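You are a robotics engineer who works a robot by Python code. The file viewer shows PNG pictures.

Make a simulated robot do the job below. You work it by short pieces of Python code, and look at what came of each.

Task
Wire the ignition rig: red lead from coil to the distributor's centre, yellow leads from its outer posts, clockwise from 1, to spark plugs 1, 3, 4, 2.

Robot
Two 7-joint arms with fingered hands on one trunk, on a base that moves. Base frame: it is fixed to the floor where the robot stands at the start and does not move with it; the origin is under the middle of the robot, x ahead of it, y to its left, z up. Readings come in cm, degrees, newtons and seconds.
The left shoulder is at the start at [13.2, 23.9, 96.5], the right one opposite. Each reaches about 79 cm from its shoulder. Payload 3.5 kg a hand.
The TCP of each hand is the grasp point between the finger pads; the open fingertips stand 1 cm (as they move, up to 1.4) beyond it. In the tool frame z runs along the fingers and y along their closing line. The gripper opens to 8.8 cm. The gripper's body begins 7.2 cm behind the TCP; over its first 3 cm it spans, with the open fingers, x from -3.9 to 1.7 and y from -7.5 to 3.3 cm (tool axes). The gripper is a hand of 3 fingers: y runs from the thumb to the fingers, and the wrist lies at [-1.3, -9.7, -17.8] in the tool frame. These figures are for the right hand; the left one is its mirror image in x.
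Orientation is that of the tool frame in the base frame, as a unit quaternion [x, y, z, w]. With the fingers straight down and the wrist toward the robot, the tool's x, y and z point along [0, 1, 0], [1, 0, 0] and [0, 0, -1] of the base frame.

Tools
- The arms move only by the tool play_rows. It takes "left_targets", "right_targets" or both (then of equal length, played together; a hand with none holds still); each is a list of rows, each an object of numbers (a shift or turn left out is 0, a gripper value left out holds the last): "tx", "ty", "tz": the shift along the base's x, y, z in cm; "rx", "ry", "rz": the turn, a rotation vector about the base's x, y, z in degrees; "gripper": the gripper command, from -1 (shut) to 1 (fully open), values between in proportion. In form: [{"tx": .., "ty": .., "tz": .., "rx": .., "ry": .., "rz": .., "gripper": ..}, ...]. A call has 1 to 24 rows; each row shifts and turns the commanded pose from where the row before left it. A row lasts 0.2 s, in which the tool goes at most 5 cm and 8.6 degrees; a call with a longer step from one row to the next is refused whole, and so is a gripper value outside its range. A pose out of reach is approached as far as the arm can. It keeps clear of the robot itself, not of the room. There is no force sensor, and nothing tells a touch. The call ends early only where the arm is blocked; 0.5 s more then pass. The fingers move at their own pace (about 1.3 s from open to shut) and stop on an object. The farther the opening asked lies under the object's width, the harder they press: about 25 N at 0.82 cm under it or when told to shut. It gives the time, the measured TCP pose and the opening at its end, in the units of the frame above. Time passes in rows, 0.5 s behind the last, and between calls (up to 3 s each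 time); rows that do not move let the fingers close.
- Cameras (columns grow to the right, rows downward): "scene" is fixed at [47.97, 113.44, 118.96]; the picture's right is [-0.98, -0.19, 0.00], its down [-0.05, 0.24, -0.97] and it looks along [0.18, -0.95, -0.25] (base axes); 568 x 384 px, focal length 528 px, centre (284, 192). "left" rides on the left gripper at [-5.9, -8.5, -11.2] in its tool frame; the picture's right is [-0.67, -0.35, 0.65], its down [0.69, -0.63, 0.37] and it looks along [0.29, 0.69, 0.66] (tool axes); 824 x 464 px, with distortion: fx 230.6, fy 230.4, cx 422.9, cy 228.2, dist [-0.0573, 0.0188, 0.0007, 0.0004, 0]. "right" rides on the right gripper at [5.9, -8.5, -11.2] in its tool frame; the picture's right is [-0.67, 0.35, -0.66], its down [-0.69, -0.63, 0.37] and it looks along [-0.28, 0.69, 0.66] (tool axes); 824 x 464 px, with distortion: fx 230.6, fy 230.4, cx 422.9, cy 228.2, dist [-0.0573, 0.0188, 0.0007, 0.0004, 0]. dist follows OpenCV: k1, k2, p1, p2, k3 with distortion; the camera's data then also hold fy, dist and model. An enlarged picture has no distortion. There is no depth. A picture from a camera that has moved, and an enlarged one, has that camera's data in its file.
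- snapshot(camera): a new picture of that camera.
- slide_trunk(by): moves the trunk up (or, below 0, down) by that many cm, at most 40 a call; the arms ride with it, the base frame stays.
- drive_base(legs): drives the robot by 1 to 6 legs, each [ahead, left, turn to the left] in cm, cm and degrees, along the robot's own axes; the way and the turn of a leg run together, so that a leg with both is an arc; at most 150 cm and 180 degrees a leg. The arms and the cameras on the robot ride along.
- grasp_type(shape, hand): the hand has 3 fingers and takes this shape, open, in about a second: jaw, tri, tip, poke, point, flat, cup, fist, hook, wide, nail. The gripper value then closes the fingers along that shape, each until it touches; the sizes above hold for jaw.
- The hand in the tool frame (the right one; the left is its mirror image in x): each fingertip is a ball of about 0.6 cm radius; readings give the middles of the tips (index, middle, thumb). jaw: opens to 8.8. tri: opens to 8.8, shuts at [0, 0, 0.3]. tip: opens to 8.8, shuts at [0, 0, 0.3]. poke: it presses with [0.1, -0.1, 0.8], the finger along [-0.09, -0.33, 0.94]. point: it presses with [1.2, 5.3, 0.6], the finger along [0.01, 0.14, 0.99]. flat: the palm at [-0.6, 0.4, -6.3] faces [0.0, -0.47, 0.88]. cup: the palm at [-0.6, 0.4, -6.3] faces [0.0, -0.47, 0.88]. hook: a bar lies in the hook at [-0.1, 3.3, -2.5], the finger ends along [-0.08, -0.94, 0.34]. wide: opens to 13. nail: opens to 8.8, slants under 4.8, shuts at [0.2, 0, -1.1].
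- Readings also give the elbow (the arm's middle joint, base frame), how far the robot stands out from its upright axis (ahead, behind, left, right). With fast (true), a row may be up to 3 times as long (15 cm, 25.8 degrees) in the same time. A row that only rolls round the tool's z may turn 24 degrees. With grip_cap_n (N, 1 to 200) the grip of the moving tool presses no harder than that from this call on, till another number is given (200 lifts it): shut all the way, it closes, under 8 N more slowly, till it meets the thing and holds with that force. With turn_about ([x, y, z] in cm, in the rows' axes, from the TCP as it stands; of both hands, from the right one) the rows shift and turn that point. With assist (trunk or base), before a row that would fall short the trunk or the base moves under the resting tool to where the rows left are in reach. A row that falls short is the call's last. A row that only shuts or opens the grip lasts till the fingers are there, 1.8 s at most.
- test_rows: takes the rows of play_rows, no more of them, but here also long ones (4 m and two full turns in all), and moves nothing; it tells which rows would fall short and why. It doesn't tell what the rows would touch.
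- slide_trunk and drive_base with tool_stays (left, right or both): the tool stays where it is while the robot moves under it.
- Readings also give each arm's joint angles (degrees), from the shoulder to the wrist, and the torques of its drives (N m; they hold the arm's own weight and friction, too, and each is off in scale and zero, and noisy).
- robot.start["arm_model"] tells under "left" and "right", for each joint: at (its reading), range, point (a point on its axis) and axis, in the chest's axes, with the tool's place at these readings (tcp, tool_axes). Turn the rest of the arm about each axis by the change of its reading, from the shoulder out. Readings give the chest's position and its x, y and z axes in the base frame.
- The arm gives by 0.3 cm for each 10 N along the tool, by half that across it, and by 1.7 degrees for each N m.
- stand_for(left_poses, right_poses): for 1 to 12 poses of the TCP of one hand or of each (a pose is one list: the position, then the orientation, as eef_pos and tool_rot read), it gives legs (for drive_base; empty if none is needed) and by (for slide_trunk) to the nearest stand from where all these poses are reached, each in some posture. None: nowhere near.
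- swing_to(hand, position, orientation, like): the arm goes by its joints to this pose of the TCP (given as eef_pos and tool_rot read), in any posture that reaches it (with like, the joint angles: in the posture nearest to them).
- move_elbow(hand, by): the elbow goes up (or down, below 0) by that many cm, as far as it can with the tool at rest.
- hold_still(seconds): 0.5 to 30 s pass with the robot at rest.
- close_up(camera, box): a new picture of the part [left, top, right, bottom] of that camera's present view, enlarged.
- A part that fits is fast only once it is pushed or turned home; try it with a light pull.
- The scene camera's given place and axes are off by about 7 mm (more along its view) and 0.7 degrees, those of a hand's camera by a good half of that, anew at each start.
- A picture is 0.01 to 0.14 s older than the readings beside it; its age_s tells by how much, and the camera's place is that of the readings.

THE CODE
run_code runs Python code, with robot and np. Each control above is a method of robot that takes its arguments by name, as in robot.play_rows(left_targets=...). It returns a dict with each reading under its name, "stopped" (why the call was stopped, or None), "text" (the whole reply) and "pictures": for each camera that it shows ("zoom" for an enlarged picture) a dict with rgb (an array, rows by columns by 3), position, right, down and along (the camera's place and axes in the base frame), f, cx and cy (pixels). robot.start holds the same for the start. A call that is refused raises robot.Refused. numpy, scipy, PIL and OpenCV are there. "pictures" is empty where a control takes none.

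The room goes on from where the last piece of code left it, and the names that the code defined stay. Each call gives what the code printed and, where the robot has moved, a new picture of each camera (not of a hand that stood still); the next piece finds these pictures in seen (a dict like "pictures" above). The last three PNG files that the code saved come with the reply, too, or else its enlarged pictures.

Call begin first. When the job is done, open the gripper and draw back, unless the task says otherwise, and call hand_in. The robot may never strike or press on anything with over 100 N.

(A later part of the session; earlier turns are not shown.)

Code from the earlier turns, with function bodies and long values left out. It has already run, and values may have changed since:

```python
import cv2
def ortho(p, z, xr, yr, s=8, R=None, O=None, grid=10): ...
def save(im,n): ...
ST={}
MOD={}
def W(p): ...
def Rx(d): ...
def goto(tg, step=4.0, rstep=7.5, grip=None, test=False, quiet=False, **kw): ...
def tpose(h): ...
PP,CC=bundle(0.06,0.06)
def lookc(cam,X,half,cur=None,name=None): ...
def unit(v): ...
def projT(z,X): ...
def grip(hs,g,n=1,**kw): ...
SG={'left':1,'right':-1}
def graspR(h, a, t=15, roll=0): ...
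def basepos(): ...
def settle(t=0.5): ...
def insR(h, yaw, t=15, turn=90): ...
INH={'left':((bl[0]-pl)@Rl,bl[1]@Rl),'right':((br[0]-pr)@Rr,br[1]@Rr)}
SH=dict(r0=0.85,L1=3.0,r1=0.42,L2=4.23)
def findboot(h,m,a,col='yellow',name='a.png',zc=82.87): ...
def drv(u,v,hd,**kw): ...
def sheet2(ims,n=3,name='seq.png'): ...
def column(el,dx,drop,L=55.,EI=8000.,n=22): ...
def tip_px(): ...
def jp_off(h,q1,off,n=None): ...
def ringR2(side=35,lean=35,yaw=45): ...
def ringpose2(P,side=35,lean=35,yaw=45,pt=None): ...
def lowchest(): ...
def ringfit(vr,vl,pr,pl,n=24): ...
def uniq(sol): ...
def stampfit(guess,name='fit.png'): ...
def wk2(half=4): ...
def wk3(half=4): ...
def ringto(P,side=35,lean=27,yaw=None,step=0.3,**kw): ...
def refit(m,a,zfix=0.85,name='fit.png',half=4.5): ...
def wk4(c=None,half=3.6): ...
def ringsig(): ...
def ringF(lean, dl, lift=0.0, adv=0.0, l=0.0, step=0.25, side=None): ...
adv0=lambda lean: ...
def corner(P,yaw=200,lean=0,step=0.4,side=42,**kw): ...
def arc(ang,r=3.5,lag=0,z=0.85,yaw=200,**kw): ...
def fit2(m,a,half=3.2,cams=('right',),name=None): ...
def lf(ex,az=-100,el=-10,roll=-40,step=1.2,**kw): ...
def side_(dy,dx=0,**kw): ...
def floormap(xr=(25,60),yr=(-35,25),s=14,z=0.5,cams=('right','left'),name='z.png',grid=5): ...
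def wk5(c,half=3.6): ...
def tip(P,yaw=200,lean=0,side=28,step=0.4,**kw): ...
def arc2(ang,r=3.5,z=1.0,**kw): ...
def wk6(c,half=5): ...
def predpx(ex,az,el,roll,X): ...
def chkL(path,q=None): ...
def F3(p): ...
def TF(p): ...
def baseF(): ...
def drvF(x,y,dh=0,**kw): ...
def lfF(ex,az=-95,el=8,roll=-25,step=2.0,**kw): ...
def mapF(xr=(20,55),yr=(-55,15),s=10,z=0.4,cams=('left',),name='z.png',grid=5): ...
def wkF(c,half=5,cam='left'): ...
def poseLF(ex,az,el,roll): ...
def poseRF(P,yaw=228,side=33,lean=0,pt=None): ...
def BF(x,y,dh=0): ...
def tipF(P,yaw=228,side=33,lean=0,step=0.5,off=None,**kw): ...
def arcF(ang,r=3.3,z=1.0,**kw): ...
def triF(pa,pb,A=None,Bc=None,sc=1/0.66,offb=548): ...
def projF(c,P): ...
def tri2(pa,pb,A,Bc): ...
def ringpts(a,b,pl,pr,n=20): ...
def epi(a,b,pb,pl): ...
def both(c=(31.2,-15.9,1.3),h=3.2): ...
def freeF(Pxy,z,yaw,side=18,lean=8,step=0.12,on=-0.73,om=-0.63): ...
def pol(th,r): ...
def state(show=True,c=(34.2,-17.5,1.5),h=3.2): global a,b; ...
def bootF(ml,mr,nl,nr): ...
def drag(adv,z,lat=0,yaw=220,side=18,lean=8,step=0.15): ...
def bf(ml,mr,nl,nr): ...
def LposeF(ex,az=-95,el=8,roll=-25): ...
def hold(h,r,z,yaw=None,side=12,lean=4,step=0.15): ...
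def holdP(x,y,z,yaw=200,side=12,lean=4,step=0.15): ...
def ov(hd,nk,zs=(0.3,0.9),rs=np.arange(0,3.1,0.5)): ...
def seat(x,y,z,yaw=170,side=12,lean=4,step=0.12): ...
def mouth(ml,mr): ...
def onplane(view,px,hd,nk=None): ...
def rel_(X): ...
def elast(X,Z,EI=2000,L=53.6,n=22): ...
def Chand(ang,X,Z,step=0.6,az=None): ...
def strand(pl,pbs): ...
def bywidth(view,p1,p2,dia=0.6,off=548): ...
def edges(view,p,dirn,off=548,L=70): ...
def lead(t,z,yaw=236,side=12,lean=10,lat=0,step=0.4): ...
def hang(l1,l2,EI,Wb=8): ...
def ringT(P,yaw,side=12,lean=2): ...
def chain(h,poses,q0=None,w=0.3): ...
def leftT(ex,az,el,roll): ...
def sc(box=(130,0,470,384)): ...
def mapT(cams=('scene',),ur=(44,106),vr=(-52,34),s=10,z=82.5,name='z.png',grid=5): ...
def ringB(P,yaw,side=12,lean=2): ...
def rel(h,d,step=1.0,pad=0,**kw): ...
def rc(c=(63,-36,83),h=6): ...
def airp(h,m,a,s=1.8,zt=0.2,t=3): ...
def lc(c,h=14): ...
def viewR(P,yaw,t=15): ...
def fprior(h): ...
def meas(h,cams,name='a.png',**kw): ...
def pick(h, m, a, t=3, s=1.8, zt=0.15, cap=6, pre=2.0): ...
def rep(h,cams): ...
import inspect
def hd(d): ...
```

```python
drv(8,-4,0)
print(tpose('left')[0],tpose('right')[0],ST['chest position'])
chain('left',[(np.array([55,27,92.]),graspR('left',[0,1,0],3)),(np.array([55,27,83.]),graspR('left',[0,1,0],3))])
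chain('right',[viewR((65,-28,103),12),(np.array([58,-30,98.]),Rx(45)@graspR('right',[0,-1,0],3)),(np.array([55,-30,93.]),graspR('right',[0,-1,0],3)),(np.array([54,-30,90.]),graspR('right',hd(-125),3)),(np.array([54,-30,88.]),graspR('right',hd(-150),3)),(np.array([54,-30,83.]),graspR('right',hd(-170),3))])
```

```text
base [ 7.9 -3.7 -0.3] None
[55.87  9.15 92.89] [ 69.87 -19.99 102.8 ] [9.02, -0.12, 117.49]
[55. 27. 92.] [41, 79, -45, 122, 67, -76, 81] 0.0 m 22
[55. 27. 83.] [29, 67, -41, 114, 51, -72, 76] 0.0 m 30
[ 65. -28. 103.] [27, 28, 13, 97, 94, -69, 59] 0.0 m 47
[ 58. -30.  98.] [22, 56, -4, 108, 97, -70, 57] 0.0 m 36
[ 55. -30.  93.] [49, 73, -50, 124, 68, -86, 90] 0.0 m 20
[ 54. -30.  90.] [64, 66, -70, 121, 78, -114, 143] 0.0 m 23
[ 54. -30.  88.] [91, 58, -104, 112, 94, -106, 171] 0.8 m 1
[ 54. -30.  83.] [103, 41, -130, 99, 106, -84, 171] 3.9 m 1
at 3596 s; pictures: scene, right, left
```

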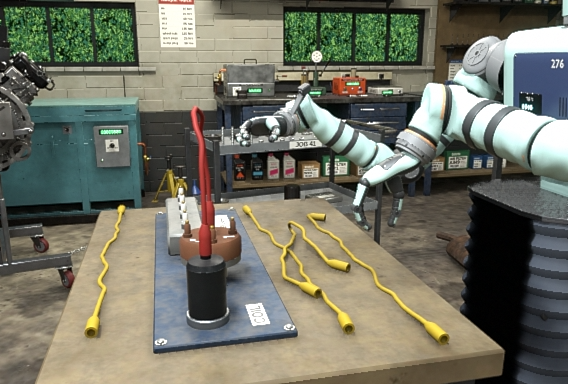

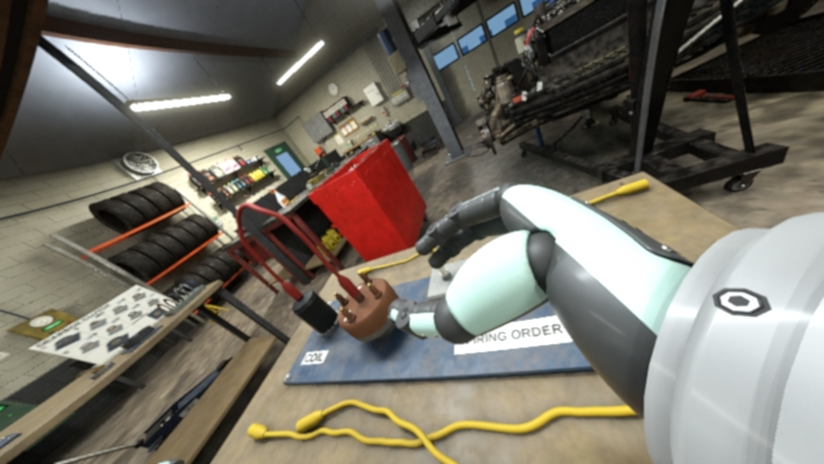

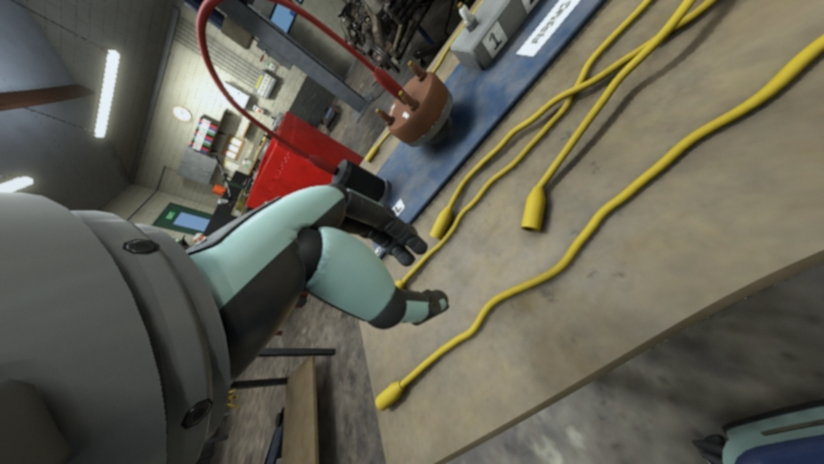

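```python
goto({'right':viewR((65,-28,103),12)})
goto({'right':(np.array([58,-30,98.]),Rx(45)@graspR('right',[0,-1,0],3)),'left':(np.array([55,20,92.]),graspR('left',[0,1,0],3))})
goto({'right':(np.array([54,-31,89.]),graspR('right',[0,-1,0],3)),'left':(np.array([54.7,27,88.]),graspR('left',[0,1,0],3))}); settle()
mapT(('right',),ur=(46,72),vr=(-44,-14),s=25,z=82.85,name='b.png',grid=2)
mL,aL=findboot('left',[54.7,29,82.87],[0,1,0],name='a.png')
```

```text
right at [ 64.85 -28.07 102.96] err [-0.15 -0.07 -0.04] rot err 0.21 q [ 29.  21.  20.  98.  92. -79.  60.] elb [ 27. -38.  92.] w 3.56
right at [ 58.04 -29.97  97.84] err [ 0.04  0.03 -0.16] rot err 0.27 q [ 24.  35.  12. 108.  94. -96.  59.] elb [ 24. -45.  95.] w 3.56
left at [55.02 19.98 91.93] err [ 0.02 -0.02 -0.07] rot err 0.23 q [ 47.  67. -47. 125.  67. -93.  93.] elb [ 30.  45. 110.] w 2.97
right at [ 53.94 -31.11  89.35] err [-0.06 -0.11  0.35] rot err 0.18 q [  20.   38.  -10.  123.   60. -111.   65.] elb [ 23. -45.  94.] w 3.56
left at [54.94 27.24 87.71] err [ 0.24  0.24 -0.29] rot err 0.61 q [ 36.  75. -44. 120.  60. -74.  80.] elb [ 25.  47. 111.] w 2.97
mouth [54.61 28.55 82.84] axis [-0.048, 0.999, 0.003] n [80] med 0.014 sd [0.011, 0.012, 0.018, 0.005, 0.006] 
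  on table [54.6  28.53 82.87]
at 3600 s; pictures: scene, right, left, b.png, a.png
```

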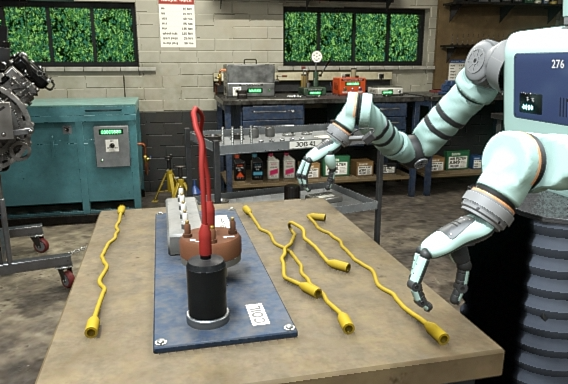

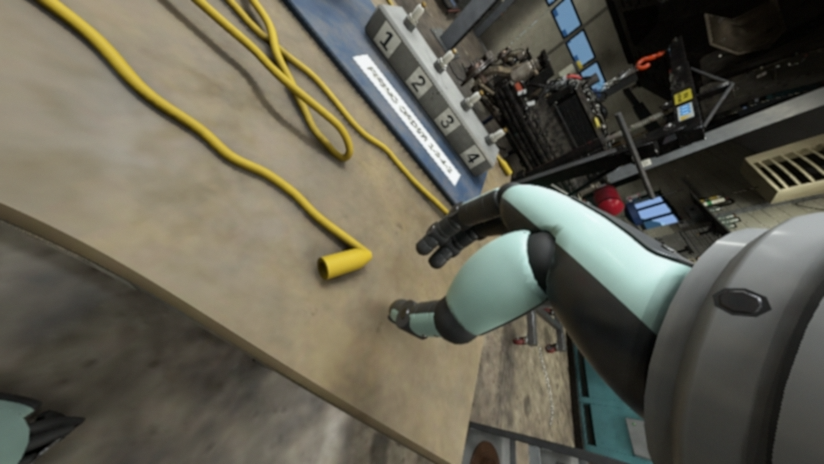

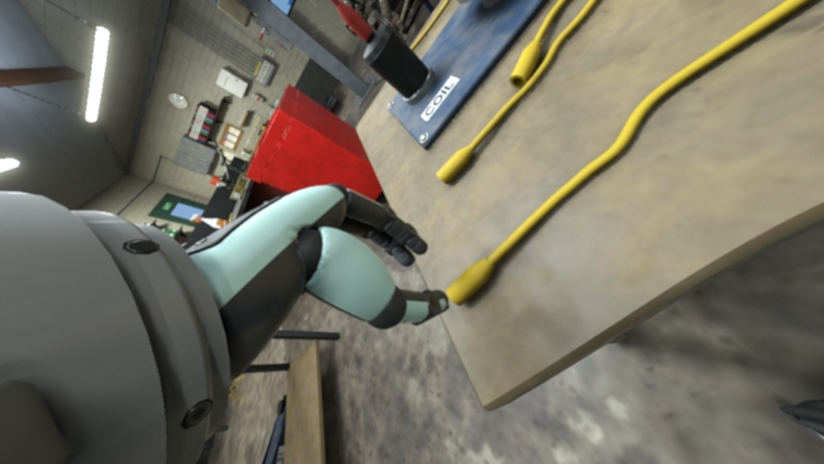

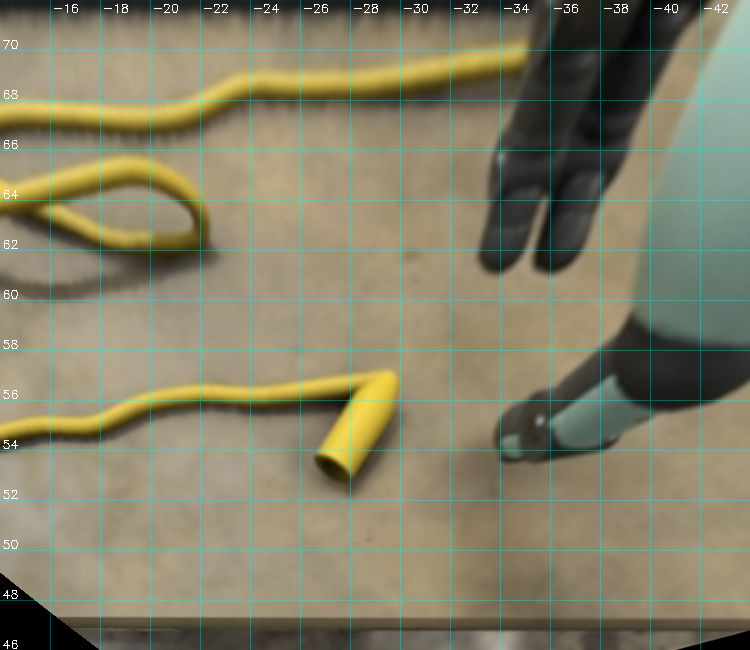

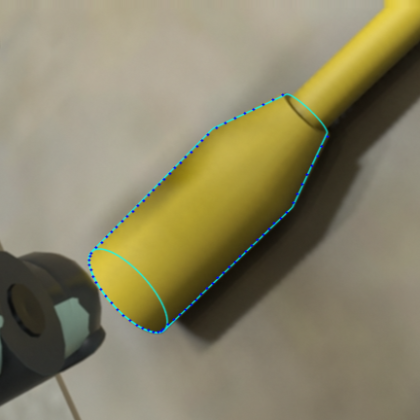

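```python
mR,aR=findboot('right',[53.2,-27.4,82.87],hd(152),name='a.png')
neck=mR-4.23*aR; h0=np.degrees(np.arctan2(aR[1],aR[0])); print(neck,h0)
def revp(th,s=1.5,z=83.2):
    a=hd(th); p=neck+(4.23-s)*a; p[2]=z
    return p,graspR('right',-a,0)
chain('right',[revp(th) for th in np.arange(h0-60,275,15)])
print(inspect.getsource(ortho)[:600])
```

```text
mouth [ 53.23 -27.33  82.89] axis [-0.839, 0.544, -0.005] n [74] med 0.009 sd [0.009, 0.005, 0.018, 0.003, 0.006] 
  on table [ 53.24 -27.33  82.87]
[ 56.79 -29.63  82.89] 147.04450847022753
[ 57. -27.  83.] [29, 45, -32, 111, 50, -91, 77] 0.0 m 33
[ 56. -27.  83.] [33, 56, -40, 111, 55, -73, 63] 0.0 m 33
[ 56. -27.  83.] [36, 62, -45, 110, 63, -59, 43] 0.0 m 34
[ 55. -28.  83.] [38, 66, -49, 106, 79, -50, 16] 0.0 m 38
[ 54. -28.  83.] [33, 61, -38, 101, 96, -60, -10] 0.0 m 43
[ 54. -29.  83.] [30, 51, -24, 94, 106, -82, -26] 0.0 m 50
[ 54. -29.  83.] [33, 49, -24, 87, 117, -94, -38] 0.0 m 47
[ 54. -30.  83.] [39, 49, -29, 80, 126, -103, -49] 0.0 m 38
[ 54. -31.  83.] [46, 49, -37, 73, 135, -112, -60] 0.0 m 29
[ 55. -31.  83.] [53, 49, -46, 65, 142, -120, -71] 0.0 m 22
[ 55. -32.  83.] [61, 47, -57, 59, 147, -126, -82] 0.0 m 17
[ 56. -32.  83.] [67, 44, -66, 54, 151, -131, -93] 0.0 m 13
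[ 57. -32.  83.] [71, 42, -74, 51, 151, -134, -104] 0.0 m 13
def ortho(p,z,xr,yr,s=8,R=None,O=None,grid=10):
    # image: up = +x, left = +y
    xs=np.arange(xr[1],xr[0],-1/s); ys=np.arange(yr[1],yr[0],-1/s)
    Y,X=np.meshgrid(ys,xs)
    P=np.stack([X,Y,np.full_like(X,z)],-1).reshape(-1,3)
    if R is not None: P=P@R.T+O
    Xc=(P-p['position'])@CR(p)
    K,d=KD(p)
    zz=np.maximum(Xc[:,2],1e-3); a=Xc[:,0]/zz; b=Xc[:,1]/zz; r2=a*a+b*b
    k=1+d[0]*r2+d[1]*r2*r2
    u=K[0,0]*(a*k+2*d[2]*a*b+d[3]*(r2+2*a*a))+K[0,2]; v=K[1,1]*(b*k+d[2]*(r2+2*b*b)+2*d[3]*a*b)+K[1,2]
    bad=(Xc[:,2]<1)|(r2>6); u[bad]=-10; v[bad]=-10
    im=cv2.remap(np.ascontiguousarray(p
at 3600 s; pictures: a.png
```

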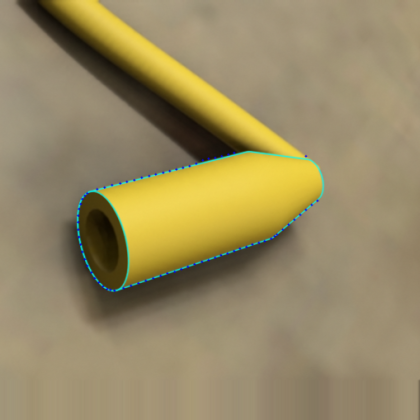

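```python
grip('right',-0.4,1)
p,R=revp(h0,s=0.85,z=83.15); p=p-0.2*R[:,1]
goto({'right':(p+[0,0,4],R)},step=2); settle()
m2,a2=findboot('right',mR,aR,name='a.png'); print(m2-mR)
goto({'right':(p+[0,0,1.5],R)},step=1,quiet=True); goto({'right':(p,R)},step=0.5); settle()
z=lookc('right',mR-2*aR,4); save(z['rgb'],'b.png')
```

```text
right at [ 53.85 -27.8   87.04] err [ 0.01  0.16 -0.11] rot err 0.43 q [ 24.  43. -10. 106.  95. -93.  -1.] elb [ 24. -47.  97.] w 2.79
mouth [ 53.37 -27.35  82.87] axis [-0.842, 0.54, -0.001] n [56] med 0.004 sd [0.01, 0.007, 0.015, 0.005, 0.006] 
  on table [ 53.37 -27.35  82.87]
[ 0.13 -0.02  0.  ]
right at [ 53.85 -28.02  83.06] err [ 0.01 -0.06 -0.09] rot err 0.32 q [ 21.  40. -10. 102.  90. -90.  -7.] elb [ 23. -46.  95.] w 2.79
at 3606 s; pictures: scene, right, a.png, b.png
```

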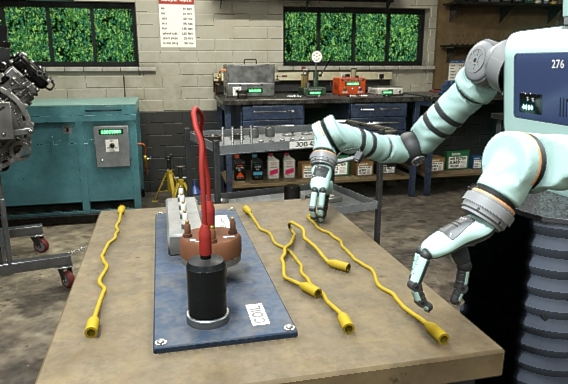

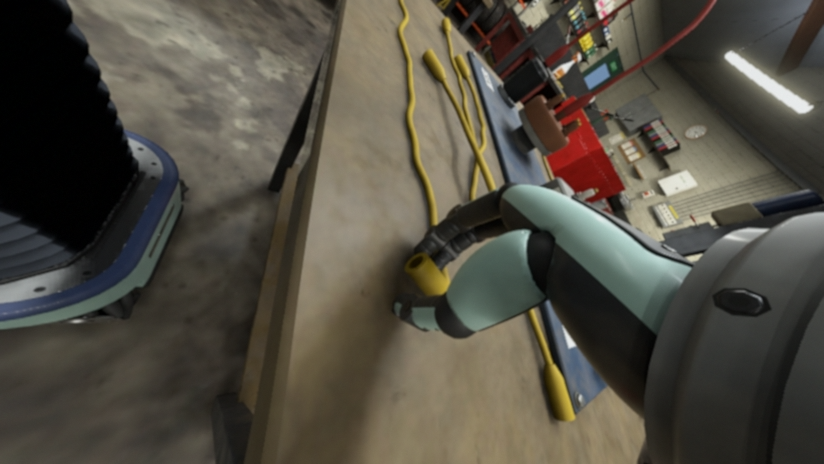

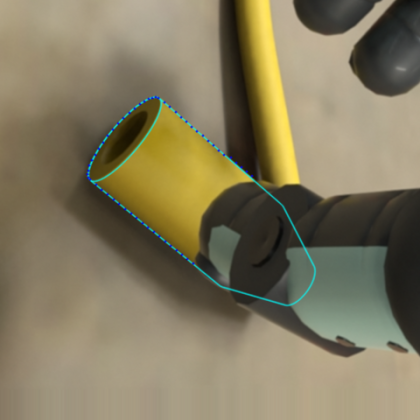

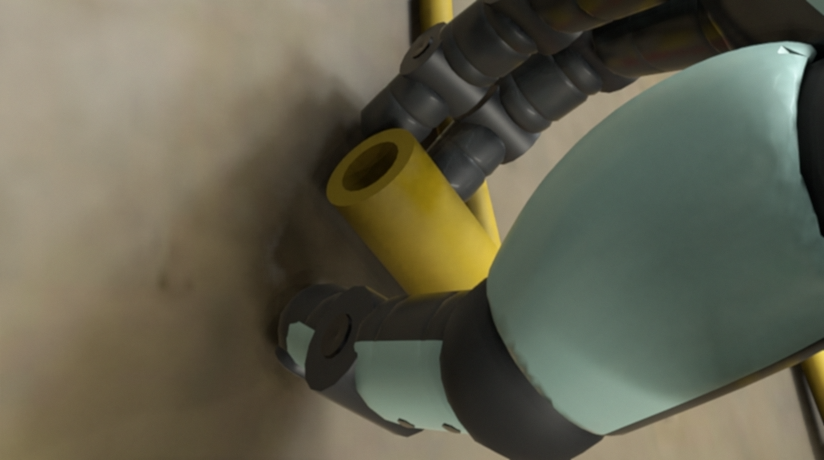

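```python
grip('right',-0.55,1,grip_cap_n=6); grip('right',-1,3); print(ST['right_gripper_width'],ST['right_fingertips'])
ims=[]
for th in list(np.arange(h0+10,272,10))+[275]:
    p,R=revp(th,s=0.85,z=83.2); goto({'right':(p,R)},step=1,rstep=6,quiet=True)
settle(); print(ST['right_gripper_width'],ST['right_fingertips'],ST['right_joint angles'])
z=lookc('right',neck+2*hd(275),5); save(z['rgb'],'b.png')
```

```text
1.3 [[0.53, 1.26, 0.3], [-0.86, 1.33, 0.37], [0.05, -1.26, 0.29]]
1.23 [[0.5, 1.26, 0.29], [-0.86, 1.33, 0.37], [-0.06, -1.29, 0.2]] [67.0, 39.7, -63.5, 51.3, 146.3, -145.8, -102.4]
at 3620 s; pictures: scene, right, b.png
```

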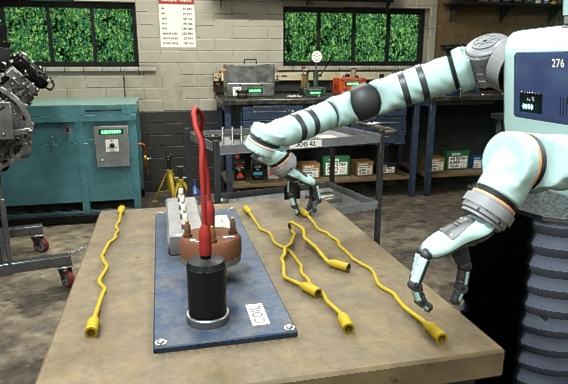

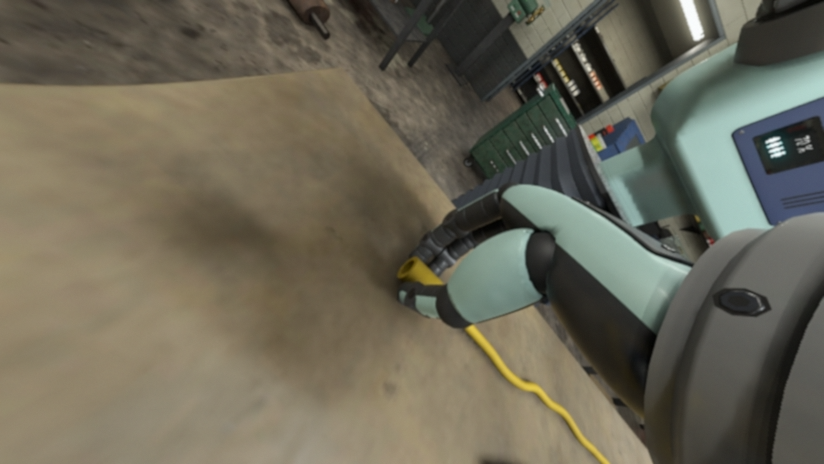

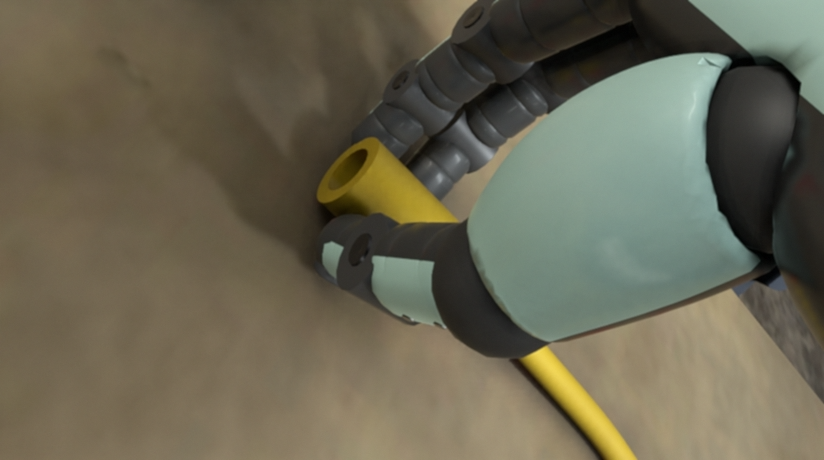

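```python
grip('right',-0.55,2); grip('right',-0.35,2); settle()
rel('right',[0,0,5],step=1.5)
for th in np.arange(260,80,-30):
    a=hd(th); goto({'right':(np.array([56.5,-32,89.]),graspR('right',-a,0))},quiet=True)
goto({'right':(np.array([57,-32,88.]),graspR('right',[0,-1,0],3))}); settle()
mR,aR=findboot('right',neck+4.23*hd(270),hd(270),name='a.png')
```

```text
right at [ 56.98 -32.03  87.99] err [-0.02 -0.03 -0.01] rot err 0.43 q [ 61.  76. -73. 117.  58. -67.  90.] elb [ 30. -53. 115.] w 2.73
mouth [ 57.12 -34.17  82.9 ] axis [0.097, -0.995, -0.002] n [70] med 0.010 sd [0.012, 0.016, 0.022, 0.004, 0.006] 
  on table [ 57.14 -34.19  82.87]
at 3634 s; pictures: scene, right, a.png
```

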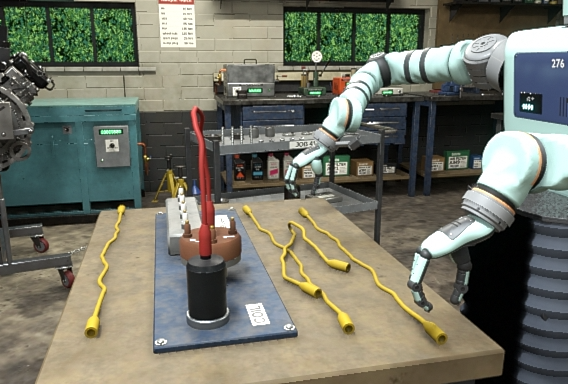

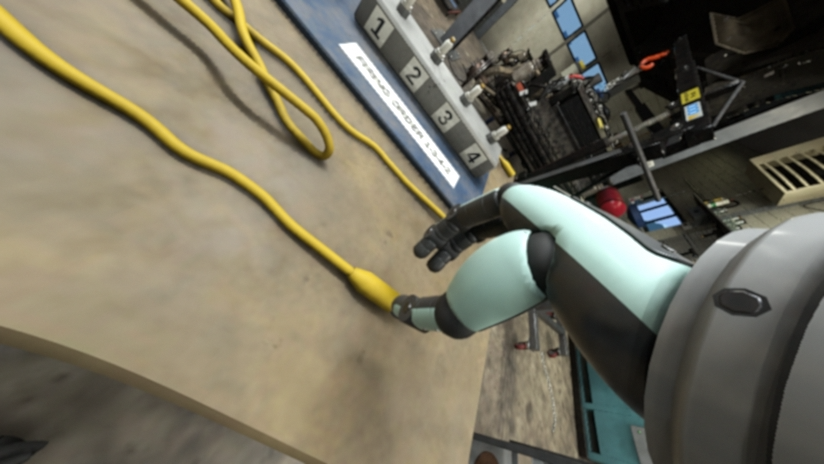

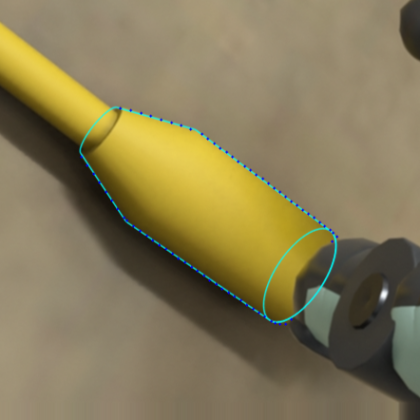

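```python
mL,aL=findboot('left',mL,aL,name=None)
grip(['left','right'],-0.35,1)
pick('left',mL,aL,t=3,s=1.8,zt=0.12,cap=8)
pick('right',mR,aR,t=3,s=1.8,zt=0.12,cap=8)
print(tpose('left')[0],tpose('right')[0])
def both(dl,dr,step=1.0):
    (pl,Rl),(pr,Rr)=tpose('left'),tpose('right')
    return goto({'left':(pl+dl,Rl),'right':(pr+dr,Rr)},step=step,quiet=True)
both(np.array([0,-0.3,1.5]),np.array([0,0.3,1.5]),0.5); settle()
ims=[]
rep('left',['left','scene']); rep('right',['right'])
sheet2(ims,2,'a.png')
```

```text
mouth [54.79 28.39 82.87] axis [-0.02, 1.0, 0.001] n [80] med 0.009 sd [0.01, 0.01, 0.014, 0.004, 0.006] 
  on table [54.79 28.39 82.87]
err [0.   0.17 0.12]
w 1.88 [[-0.48, 1.2, 0.26], [0.89, 1.36, 0.2], [-0.04, -1.31, 0.03]] INH (array([ 1.65, -0.1 ,  0.22]), array([1.  , 0.01, 0.05]))
err [0.08 0.02 0.07]
w 1.08 [[0.46, 1.21, 0.3], [-0.85, 1.16, 0.3], [0.01, -1.28, 0.26]] INH (array([-1.81, -0.04,  0.29]), array([-1.  ,  0.  ,  0.06]))
[54.93 26.76 83.05] [ 57.01 -32.38  83.06]
left in hand (array([ 1.94,  0.05, -0.05]), array([ 1.  ,  0.02, -0.  ]))
   (s, outward offset) idx/mid/thumb [(2.39, -0.31), (0.98, -0.37), (2.09, -0.37)] t=-0 w 1.58 [[-0.48, 1.2, 0.26], [0.92, 1.52, 0.32], [-0.12, -1.11, 0.32]]
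right in hand (array([-1.67, -0.12,  0.11]), array([-1.  , -0.02, -0.  ]))
   (s, outward offset) idx/mid/thumb [(2.16, -0.19), (0.85, -0.19), (1.65, -0.15)] t=-0 w 1.1 [[0.46, 1.21, 0.3], [-0.85, 1.16, 0.3], [0.01, -1.28, 0.26]]
at 3646 s; pictures: scene, right, left, a.png
```

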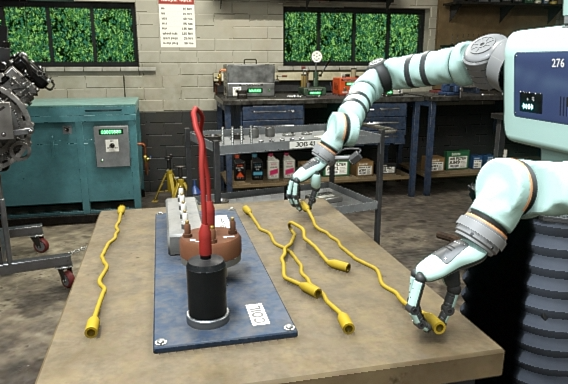

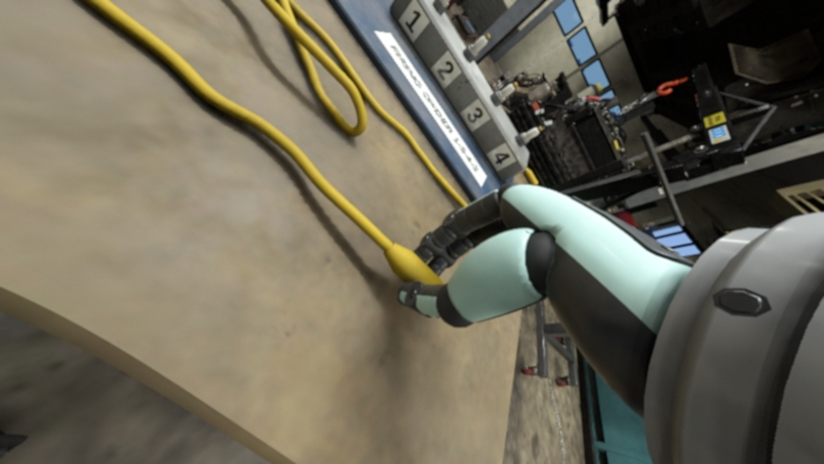

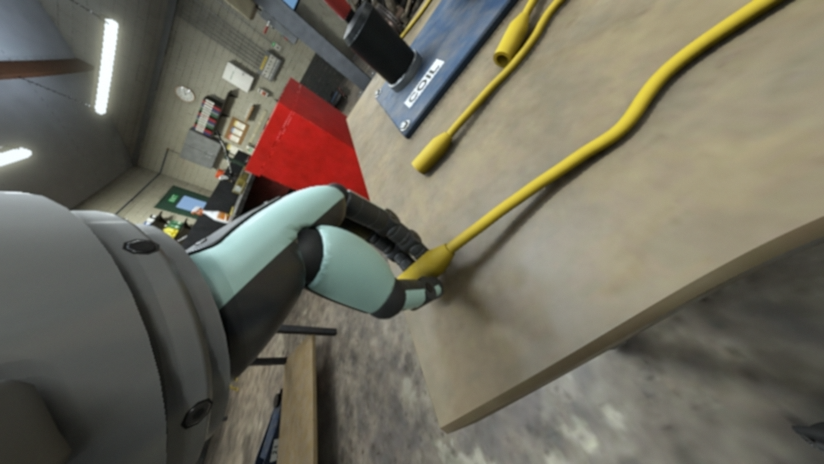

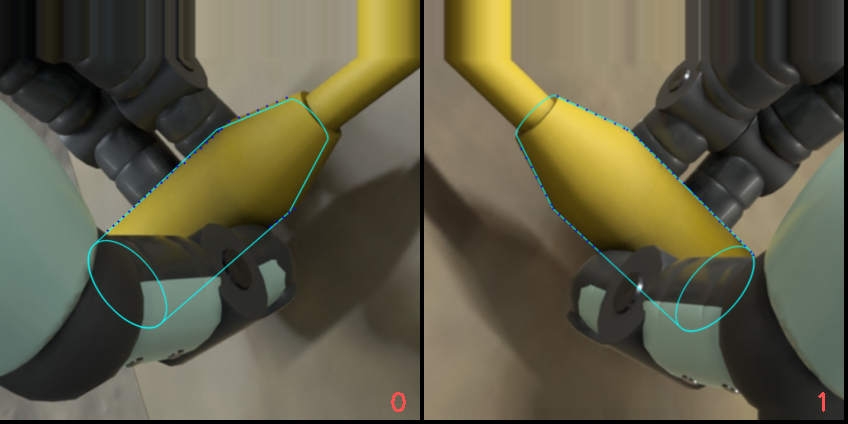

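```python
grip(['left','right'],-1,4,grip_cap_n=12)
ims=[]
INH['left']=(np.array([1.7,0.05,0.1]),np.array([1,0,0.]))
rep('left',['left','scene']); ims.append(cv2.cvtColor(cv2.imread('a.png'),cv2.COLOR_BGR2RGB)[:,420:840]); rep('right',['right'])
sheet2(ims,3,'a.png')
```

```text
left in hand (array([ 1.92,  0.06, -0.01]), array([1.  , 0.01, 0.03]))
   (s, outward offset) idx/mid/thumb [(2.37, -0.35), (1.01, -0.45), (2.04, -0.4)] t=2 w 1.5 [[-0.48, 1.2, 0.26], [0.88, 1.43, 0.41], [-0.12, -1.11, 0.32]]
right in hand (array([-1.67, -0.13, -0.02]), array([-1.  , -0.01, -0.04]))
   (s, outward offset) idx/mid/thumb [(2.15, -0.23), (0.85, -0.29), (1.67, -0.21)] t=-2 w 1.06 [[0.46, 1.21, 0.3], [-0.85, 1.16, 0.3], [0.01, -1.28, 0.26]]
at 3647 s; pictures: scene, a.png
```

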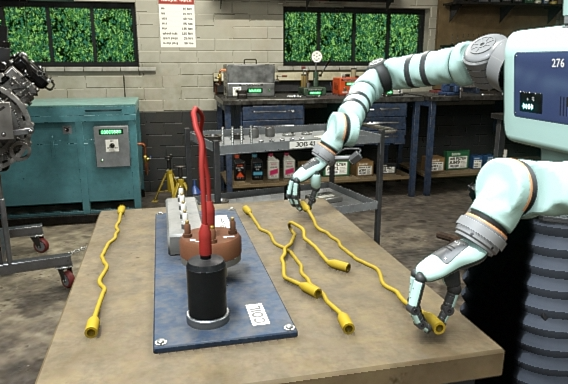

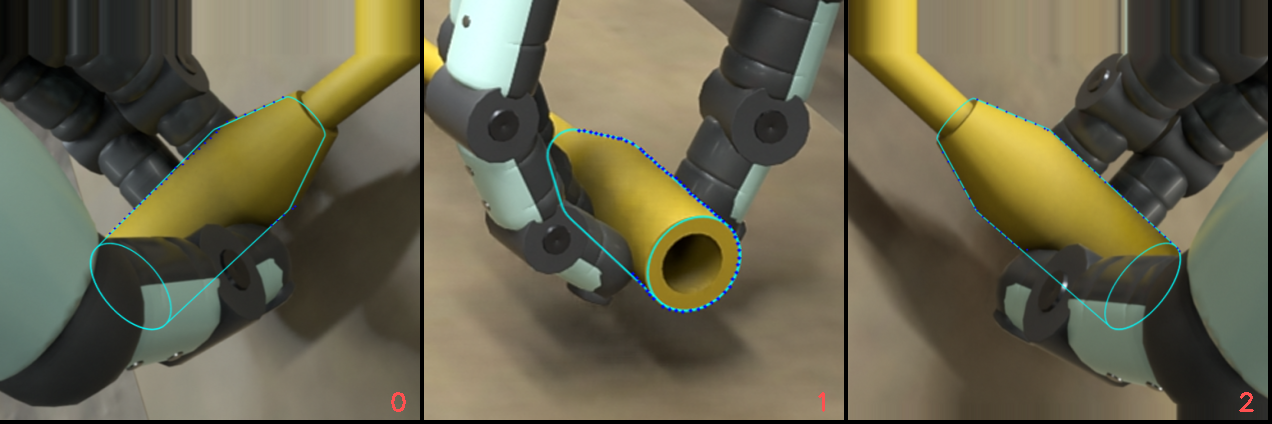

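```python
INH['left']=(np.array([1.75,0.05,0.0]),np.array([1,0,0.]))
def archp(th,zc,uc,vc=-3,L=54.0,yl=0,yr=0,c=None):
    t=np.radians(max(th,1e-3)); c=L*np.sin(t)/t if c is None else c; out={}
    for h,y in (('left',yl),('right',yr)):
        R=insR(h,y,3,th); m,a=INH[h]; nk=m-4.23*a
        out[h]=(np.array([uc,vc+SG[h]*c/2,zc])-R@nk,R)
    return out
for h in ('left','right'):
    p,R=tpose(h); m,a=INH[h]; print(h,p+R@(m-4.23*a))
path=[archp(0,87,56,L=53.3),archp(15,90,57,L=53.3),archp(30,93,58,L=53.3),archp(45,95,59,L=53.3),archp(60,97,60,L=53.3),archp(75,99,61,L=53.3),archp(90,100,62,L=53.3)]
for h in ('left','right'): chain(h,[x[h] for x in path])
for x in path[:3]: goto(x,step=1.2,rstep=4,quiet=True)
settle(); ims=[]; rep('left',['left']); rep('right',['right']); sheet2(ims,2,'a.png')
```

```text
left [54.94 23.92 84.24]
right [ 56.57 -29.47  84.35]
[56. 26. 87.] [36, 70, -43, 117, 58, -76, 79] 0.0 m 27
[57. 26. 89.] [33, 75, -38, 113, 69, -59, 70] 0.0 m 31
[58. 25. 92.] [32, 77, -36, 108, 83, -45, 59] 0.0 m 36
[59. 23. 93.] [22, 62, -16, 103, 96, -53, 47] 0.0 m 41
[60. 20. 95.] [20, 38, 4, 98, 100, -72, 46] 0.0 m 46
[61. 17. 97.] [22, 24, 12, 94, 104, -78, 46] 0.0 m 47
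[62. 14. 98.] [24, 13, 17, 90, 108, -77, 43] 0.0 m 36
[ 56. -32.  87.] [43, 71, -51, 117, 58, -76, 84] 0.0 m 27
[ 57. -32.  90.] [38, 74, -43, 114, 67, -60, 74] 0.0 m 30
[ 58. -31.  92.] [37, 76, -40, 109, 81, -45, 63] 0.0 m 35
[ 59. -29.  93.] [27, 66, -24, 104, 95, -46, 50] 0.0 m 40
[ 60. -27.  95.] [21, 40, 0, 99, 99, -68, 47] 0.0 m 45
[ 61. -24.  97.] [23, 24, 10, 95, 102, -75, 46] 0.0 m 47
[ 62. -20.  97.] [24, 13, 14, 90, 106, -75, 43] 0.0 m 36
left in hand (array([-0.13, -0.01, -1.18]), array([ 0.89,  0.38, -0.25]))
   (s, outward offset) idx/mid/thumb [(0.21, -1.39), (-1.01, -1.79), (0.58, -1.09)] t=-16 w 1.41 [[-0.48, 1.2, 0.26], [0.92, 1.2, 0.36], [0.02, -1.05, 0.05]]
right in hand (array([ 0.36,  0.11, -3.48]), array([-0.63,  0.  ,  0.78]))
   (s, outward offset) idx/mid/thumb [(-2.94, -1.5), (-3.73, -0.86), (-3.21, -1.19)] t=51 w 0.0 [[0.38, 0.55, 0.31], [-0.91, 0.26, 0.29], [-0.18, -0.2, 0.21]]
at 3652 s; pictures: scene, right, left, a.png
```

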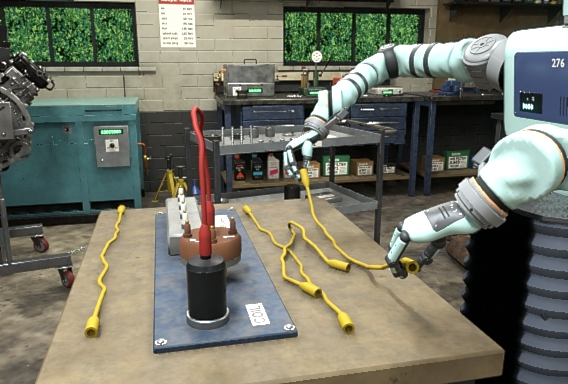

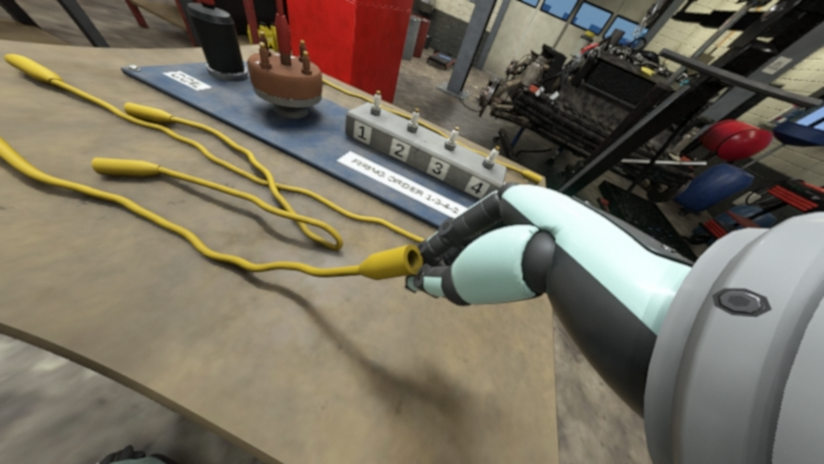

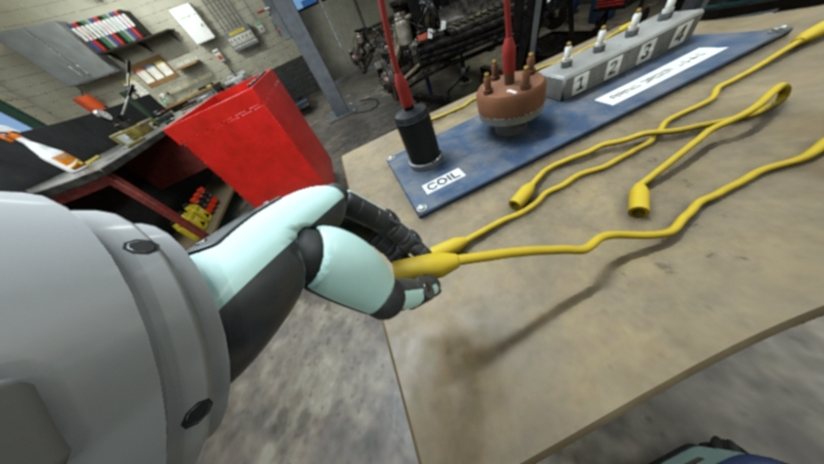

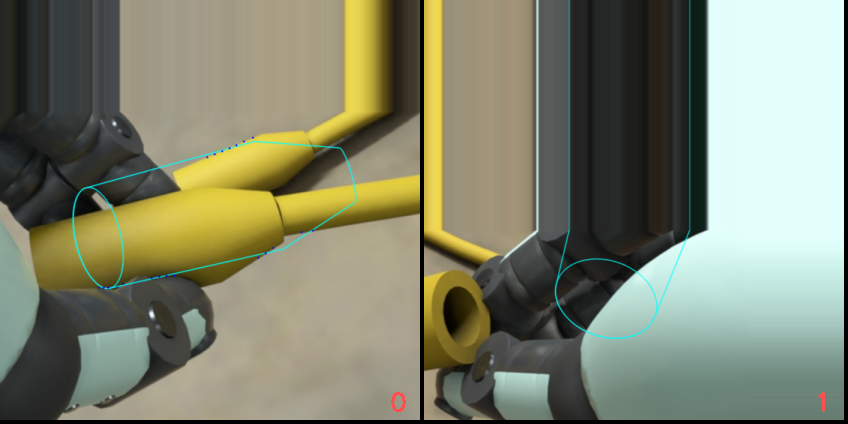

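```python
ims=[]
z=robot.snapshot(camera='right')['pictures']['right']; save(z['rgb'],'a.png')
z=lookc('scene',tpose('right')[0]+[0,3,-3],12); save(z['rgb'],'b.png')
z=lookc('scene',tpose('left')[0],5); save(z['rgb'],'c.png')
print(tpose('left')[0],tpose('right')[0])
```

```text
[57.92 24.66 91.83] [ 58.03 -30.91  92.18]
at 3652 s; pictures: a.png, b.png, c.png
```

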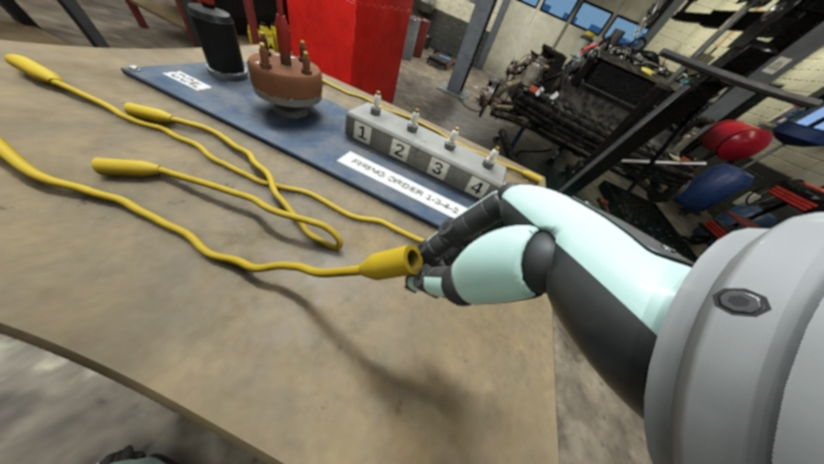

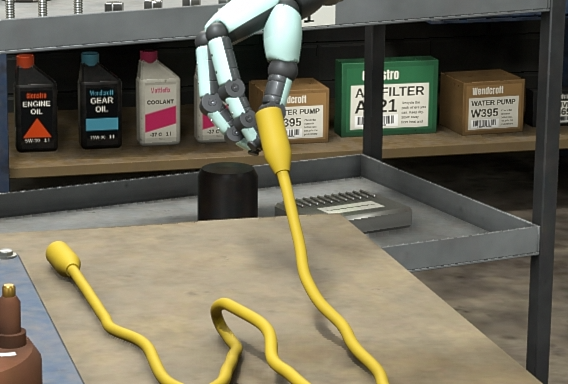

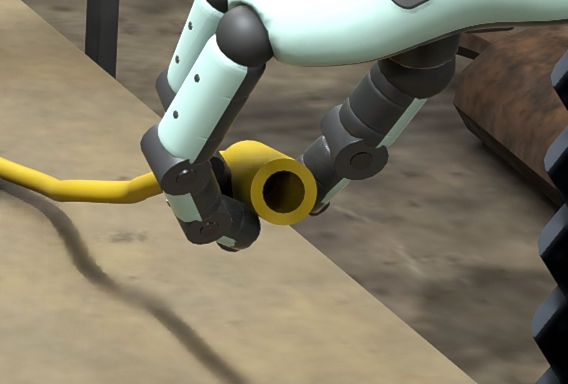

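```python
ims=[]
def zs(X,half,cam='scene',w=400):
    z=lookc(cam,np.array(X,float),half); im=z['rgb']; uv=projT(z,np.array([X],float))[0]
    s=z['f']*half/((W(X)-z['position'])@z['along']); M=np.array([[w/(2*s),0,w/2-uv[0]*w/(2*s)],[0,w/(2*s),w/2-uv[1]*w/(2*s)]])
    ims.append(cv2.warpAffine(im,M,(w,w),flags=cv2.INTER_CUBIC))
X=[58,-28,88]
zs(X,9)
rel('right',[0,-1,-1.5],step=0.4); zs(X,9)
rel('right',[0,-1,-1.5],step=0.4); zs(X,9)
sheet2(ims,3,'a.png')
```

```text
at 3655 s; pictures: scene, right, a.png
```

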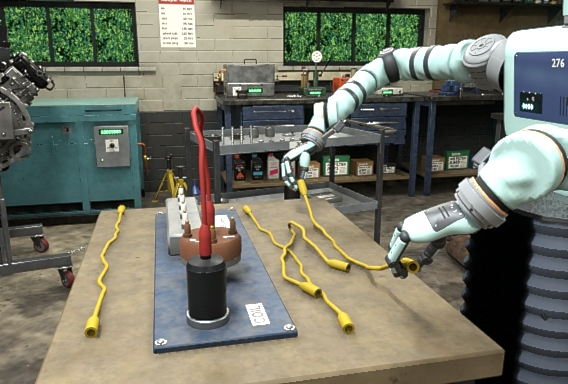

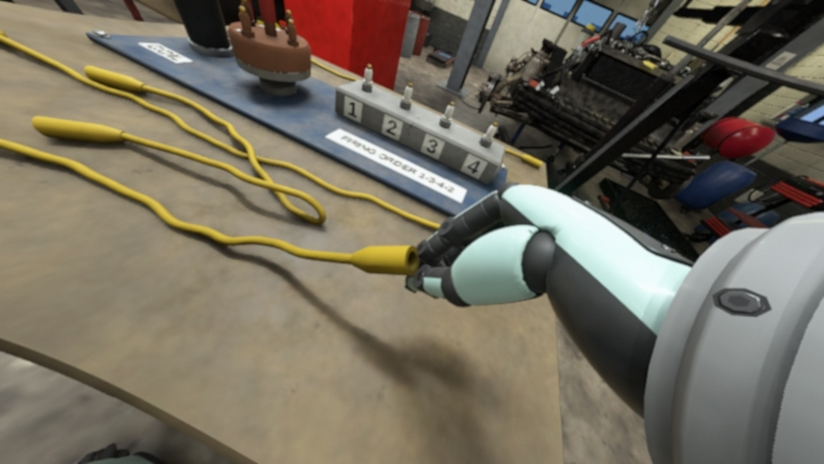

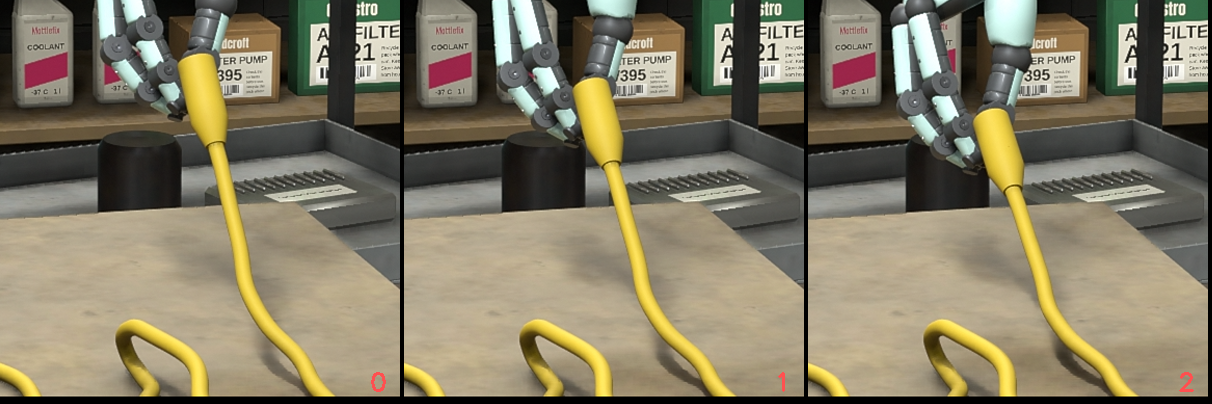

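```python
ims=[]
rel('right',[0,-0.7,-2],step=0.4); zs(X,9)
rel('right',[0,-0.4,-2],step=0.4); zs(X,9)
rel('right',[0,-0.2,-1.4],step=0.4); zs(X,9)
print(tpose('right')[0])
rel('right',[0,-3,0],step=0.4); zs(X,9)
rel('right',[0,-1,4],step=1); zs(X,9)
sheet2(ims,3,'a.png')
```

```text
[ 58.1  -34.3   83.77]
at 3664 s; pictures: scene, right, a.png
```

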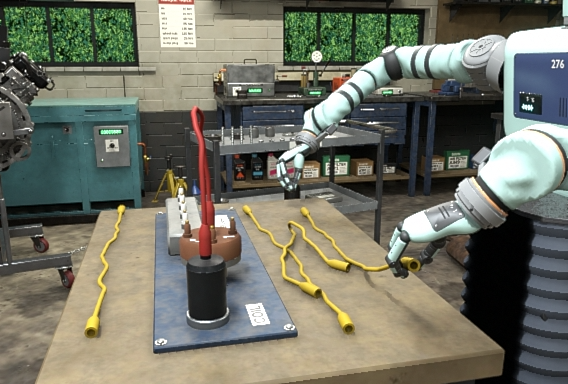

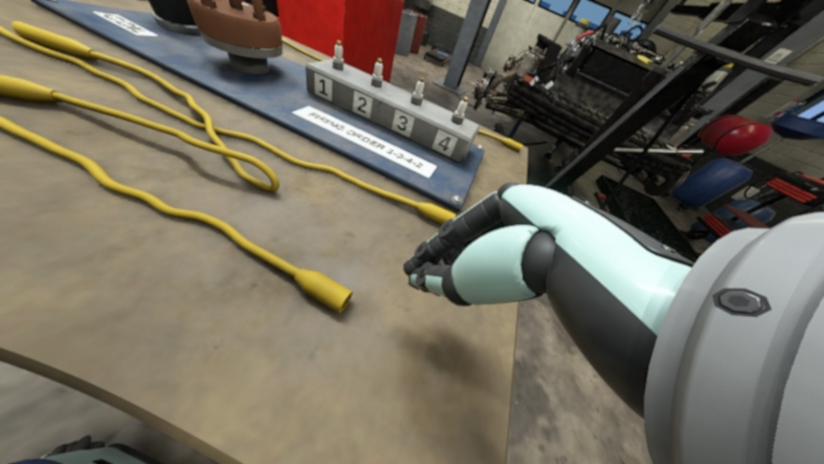

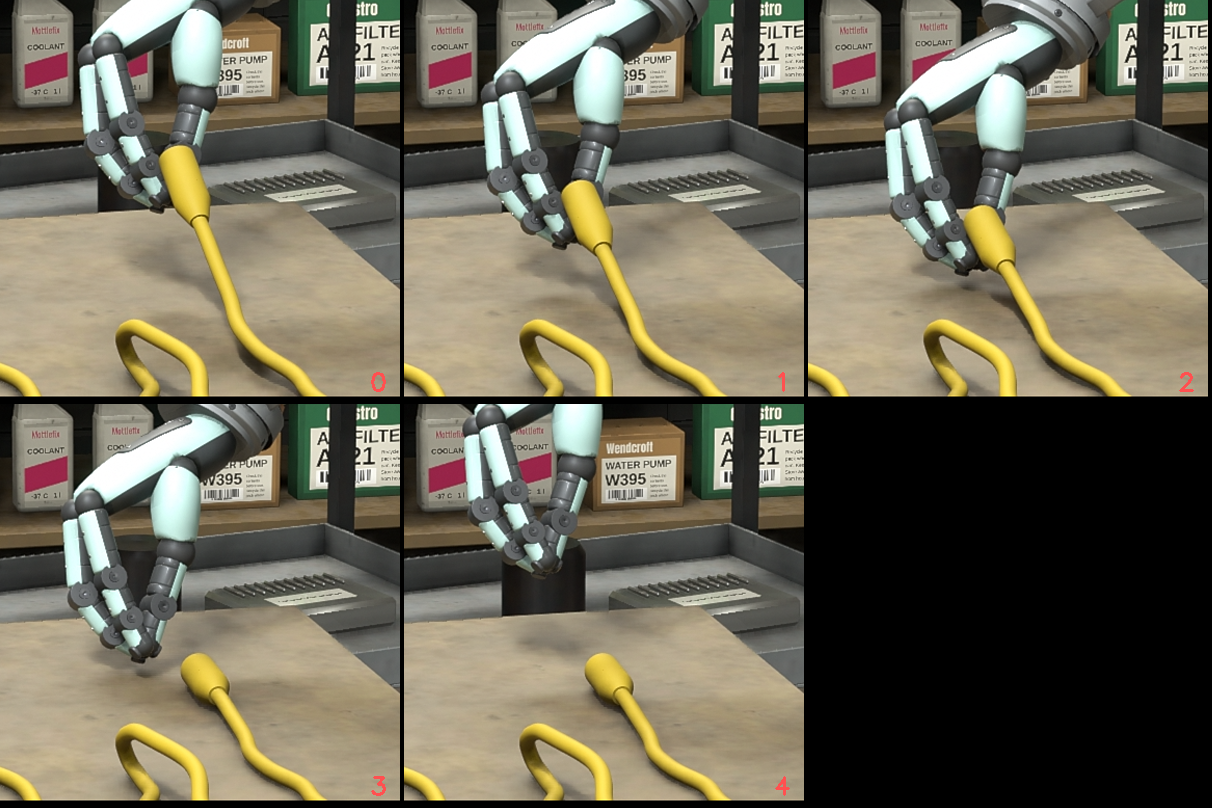

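```python
ims=[]
p,R=tpose('left'); a0=unit([0,1,0.1])@R; INH['left']=(np.array([0,0,0.])+1.9*a0,a0); rep('left',['left','scene'])
settle(6); rep('left',['left','scene'])
goto({'left':(np.array([56.5,25.8,87.]),insR('left',0,3,15))},step=1,rstep=4,quiet=True); settle(); 
p,R=tpose('left'); a0=unit([0,1,0.1])@R; INH['left']=(np.array([0,0,0.])+1.9*a0,a0); rep('left',['left','scene'])
sheet2(ims,3,'a.png')
```

```text
left in hand (array([ 0.94,  0.06, -1.46]), array([ 0.7 ,  0.11, -0.7 ]))
   (s, outward offset) idx/mid/thumb [(2.13, -0.18), (1.07, -0.95), (2.11, -0.2)] t=-45 w 1.46 [[-0.6, 1.25, 0.22], [0.95, 1.15, 0.25], [-0.19, -1.18, 0.23]]
left in hand (array([ 0.95,  0.04, -1.42]), array([ 0.72,  0.1 , -0.69]))
   (s, outward offset) idx/mid/thumb [(2.14, -0.28), (1.05, -0.92), (2.01, -0.28)] t=-44 w 1.36 [[-0.51, 1.14, 0.33], [0.92, 1.07, 0.22], [-0.08, -1.22, 0.24]]
left in hand (array([ 0.98, -0.06, -1.14]), array([ 0.81,  0.07, -0.58]))
   (s, outward offset) idx/mid/thumb [(1.99, -0.32), (0.85, -0.93), (1.78, -0.27)] t=-36 w 1.36 [[-0.51, 1.14, 0.33], [0.87, 0.93, 0.28], [-0.18, -1.17, 0.16]]
at 3678 s; pictures: scene, left, a.png
```

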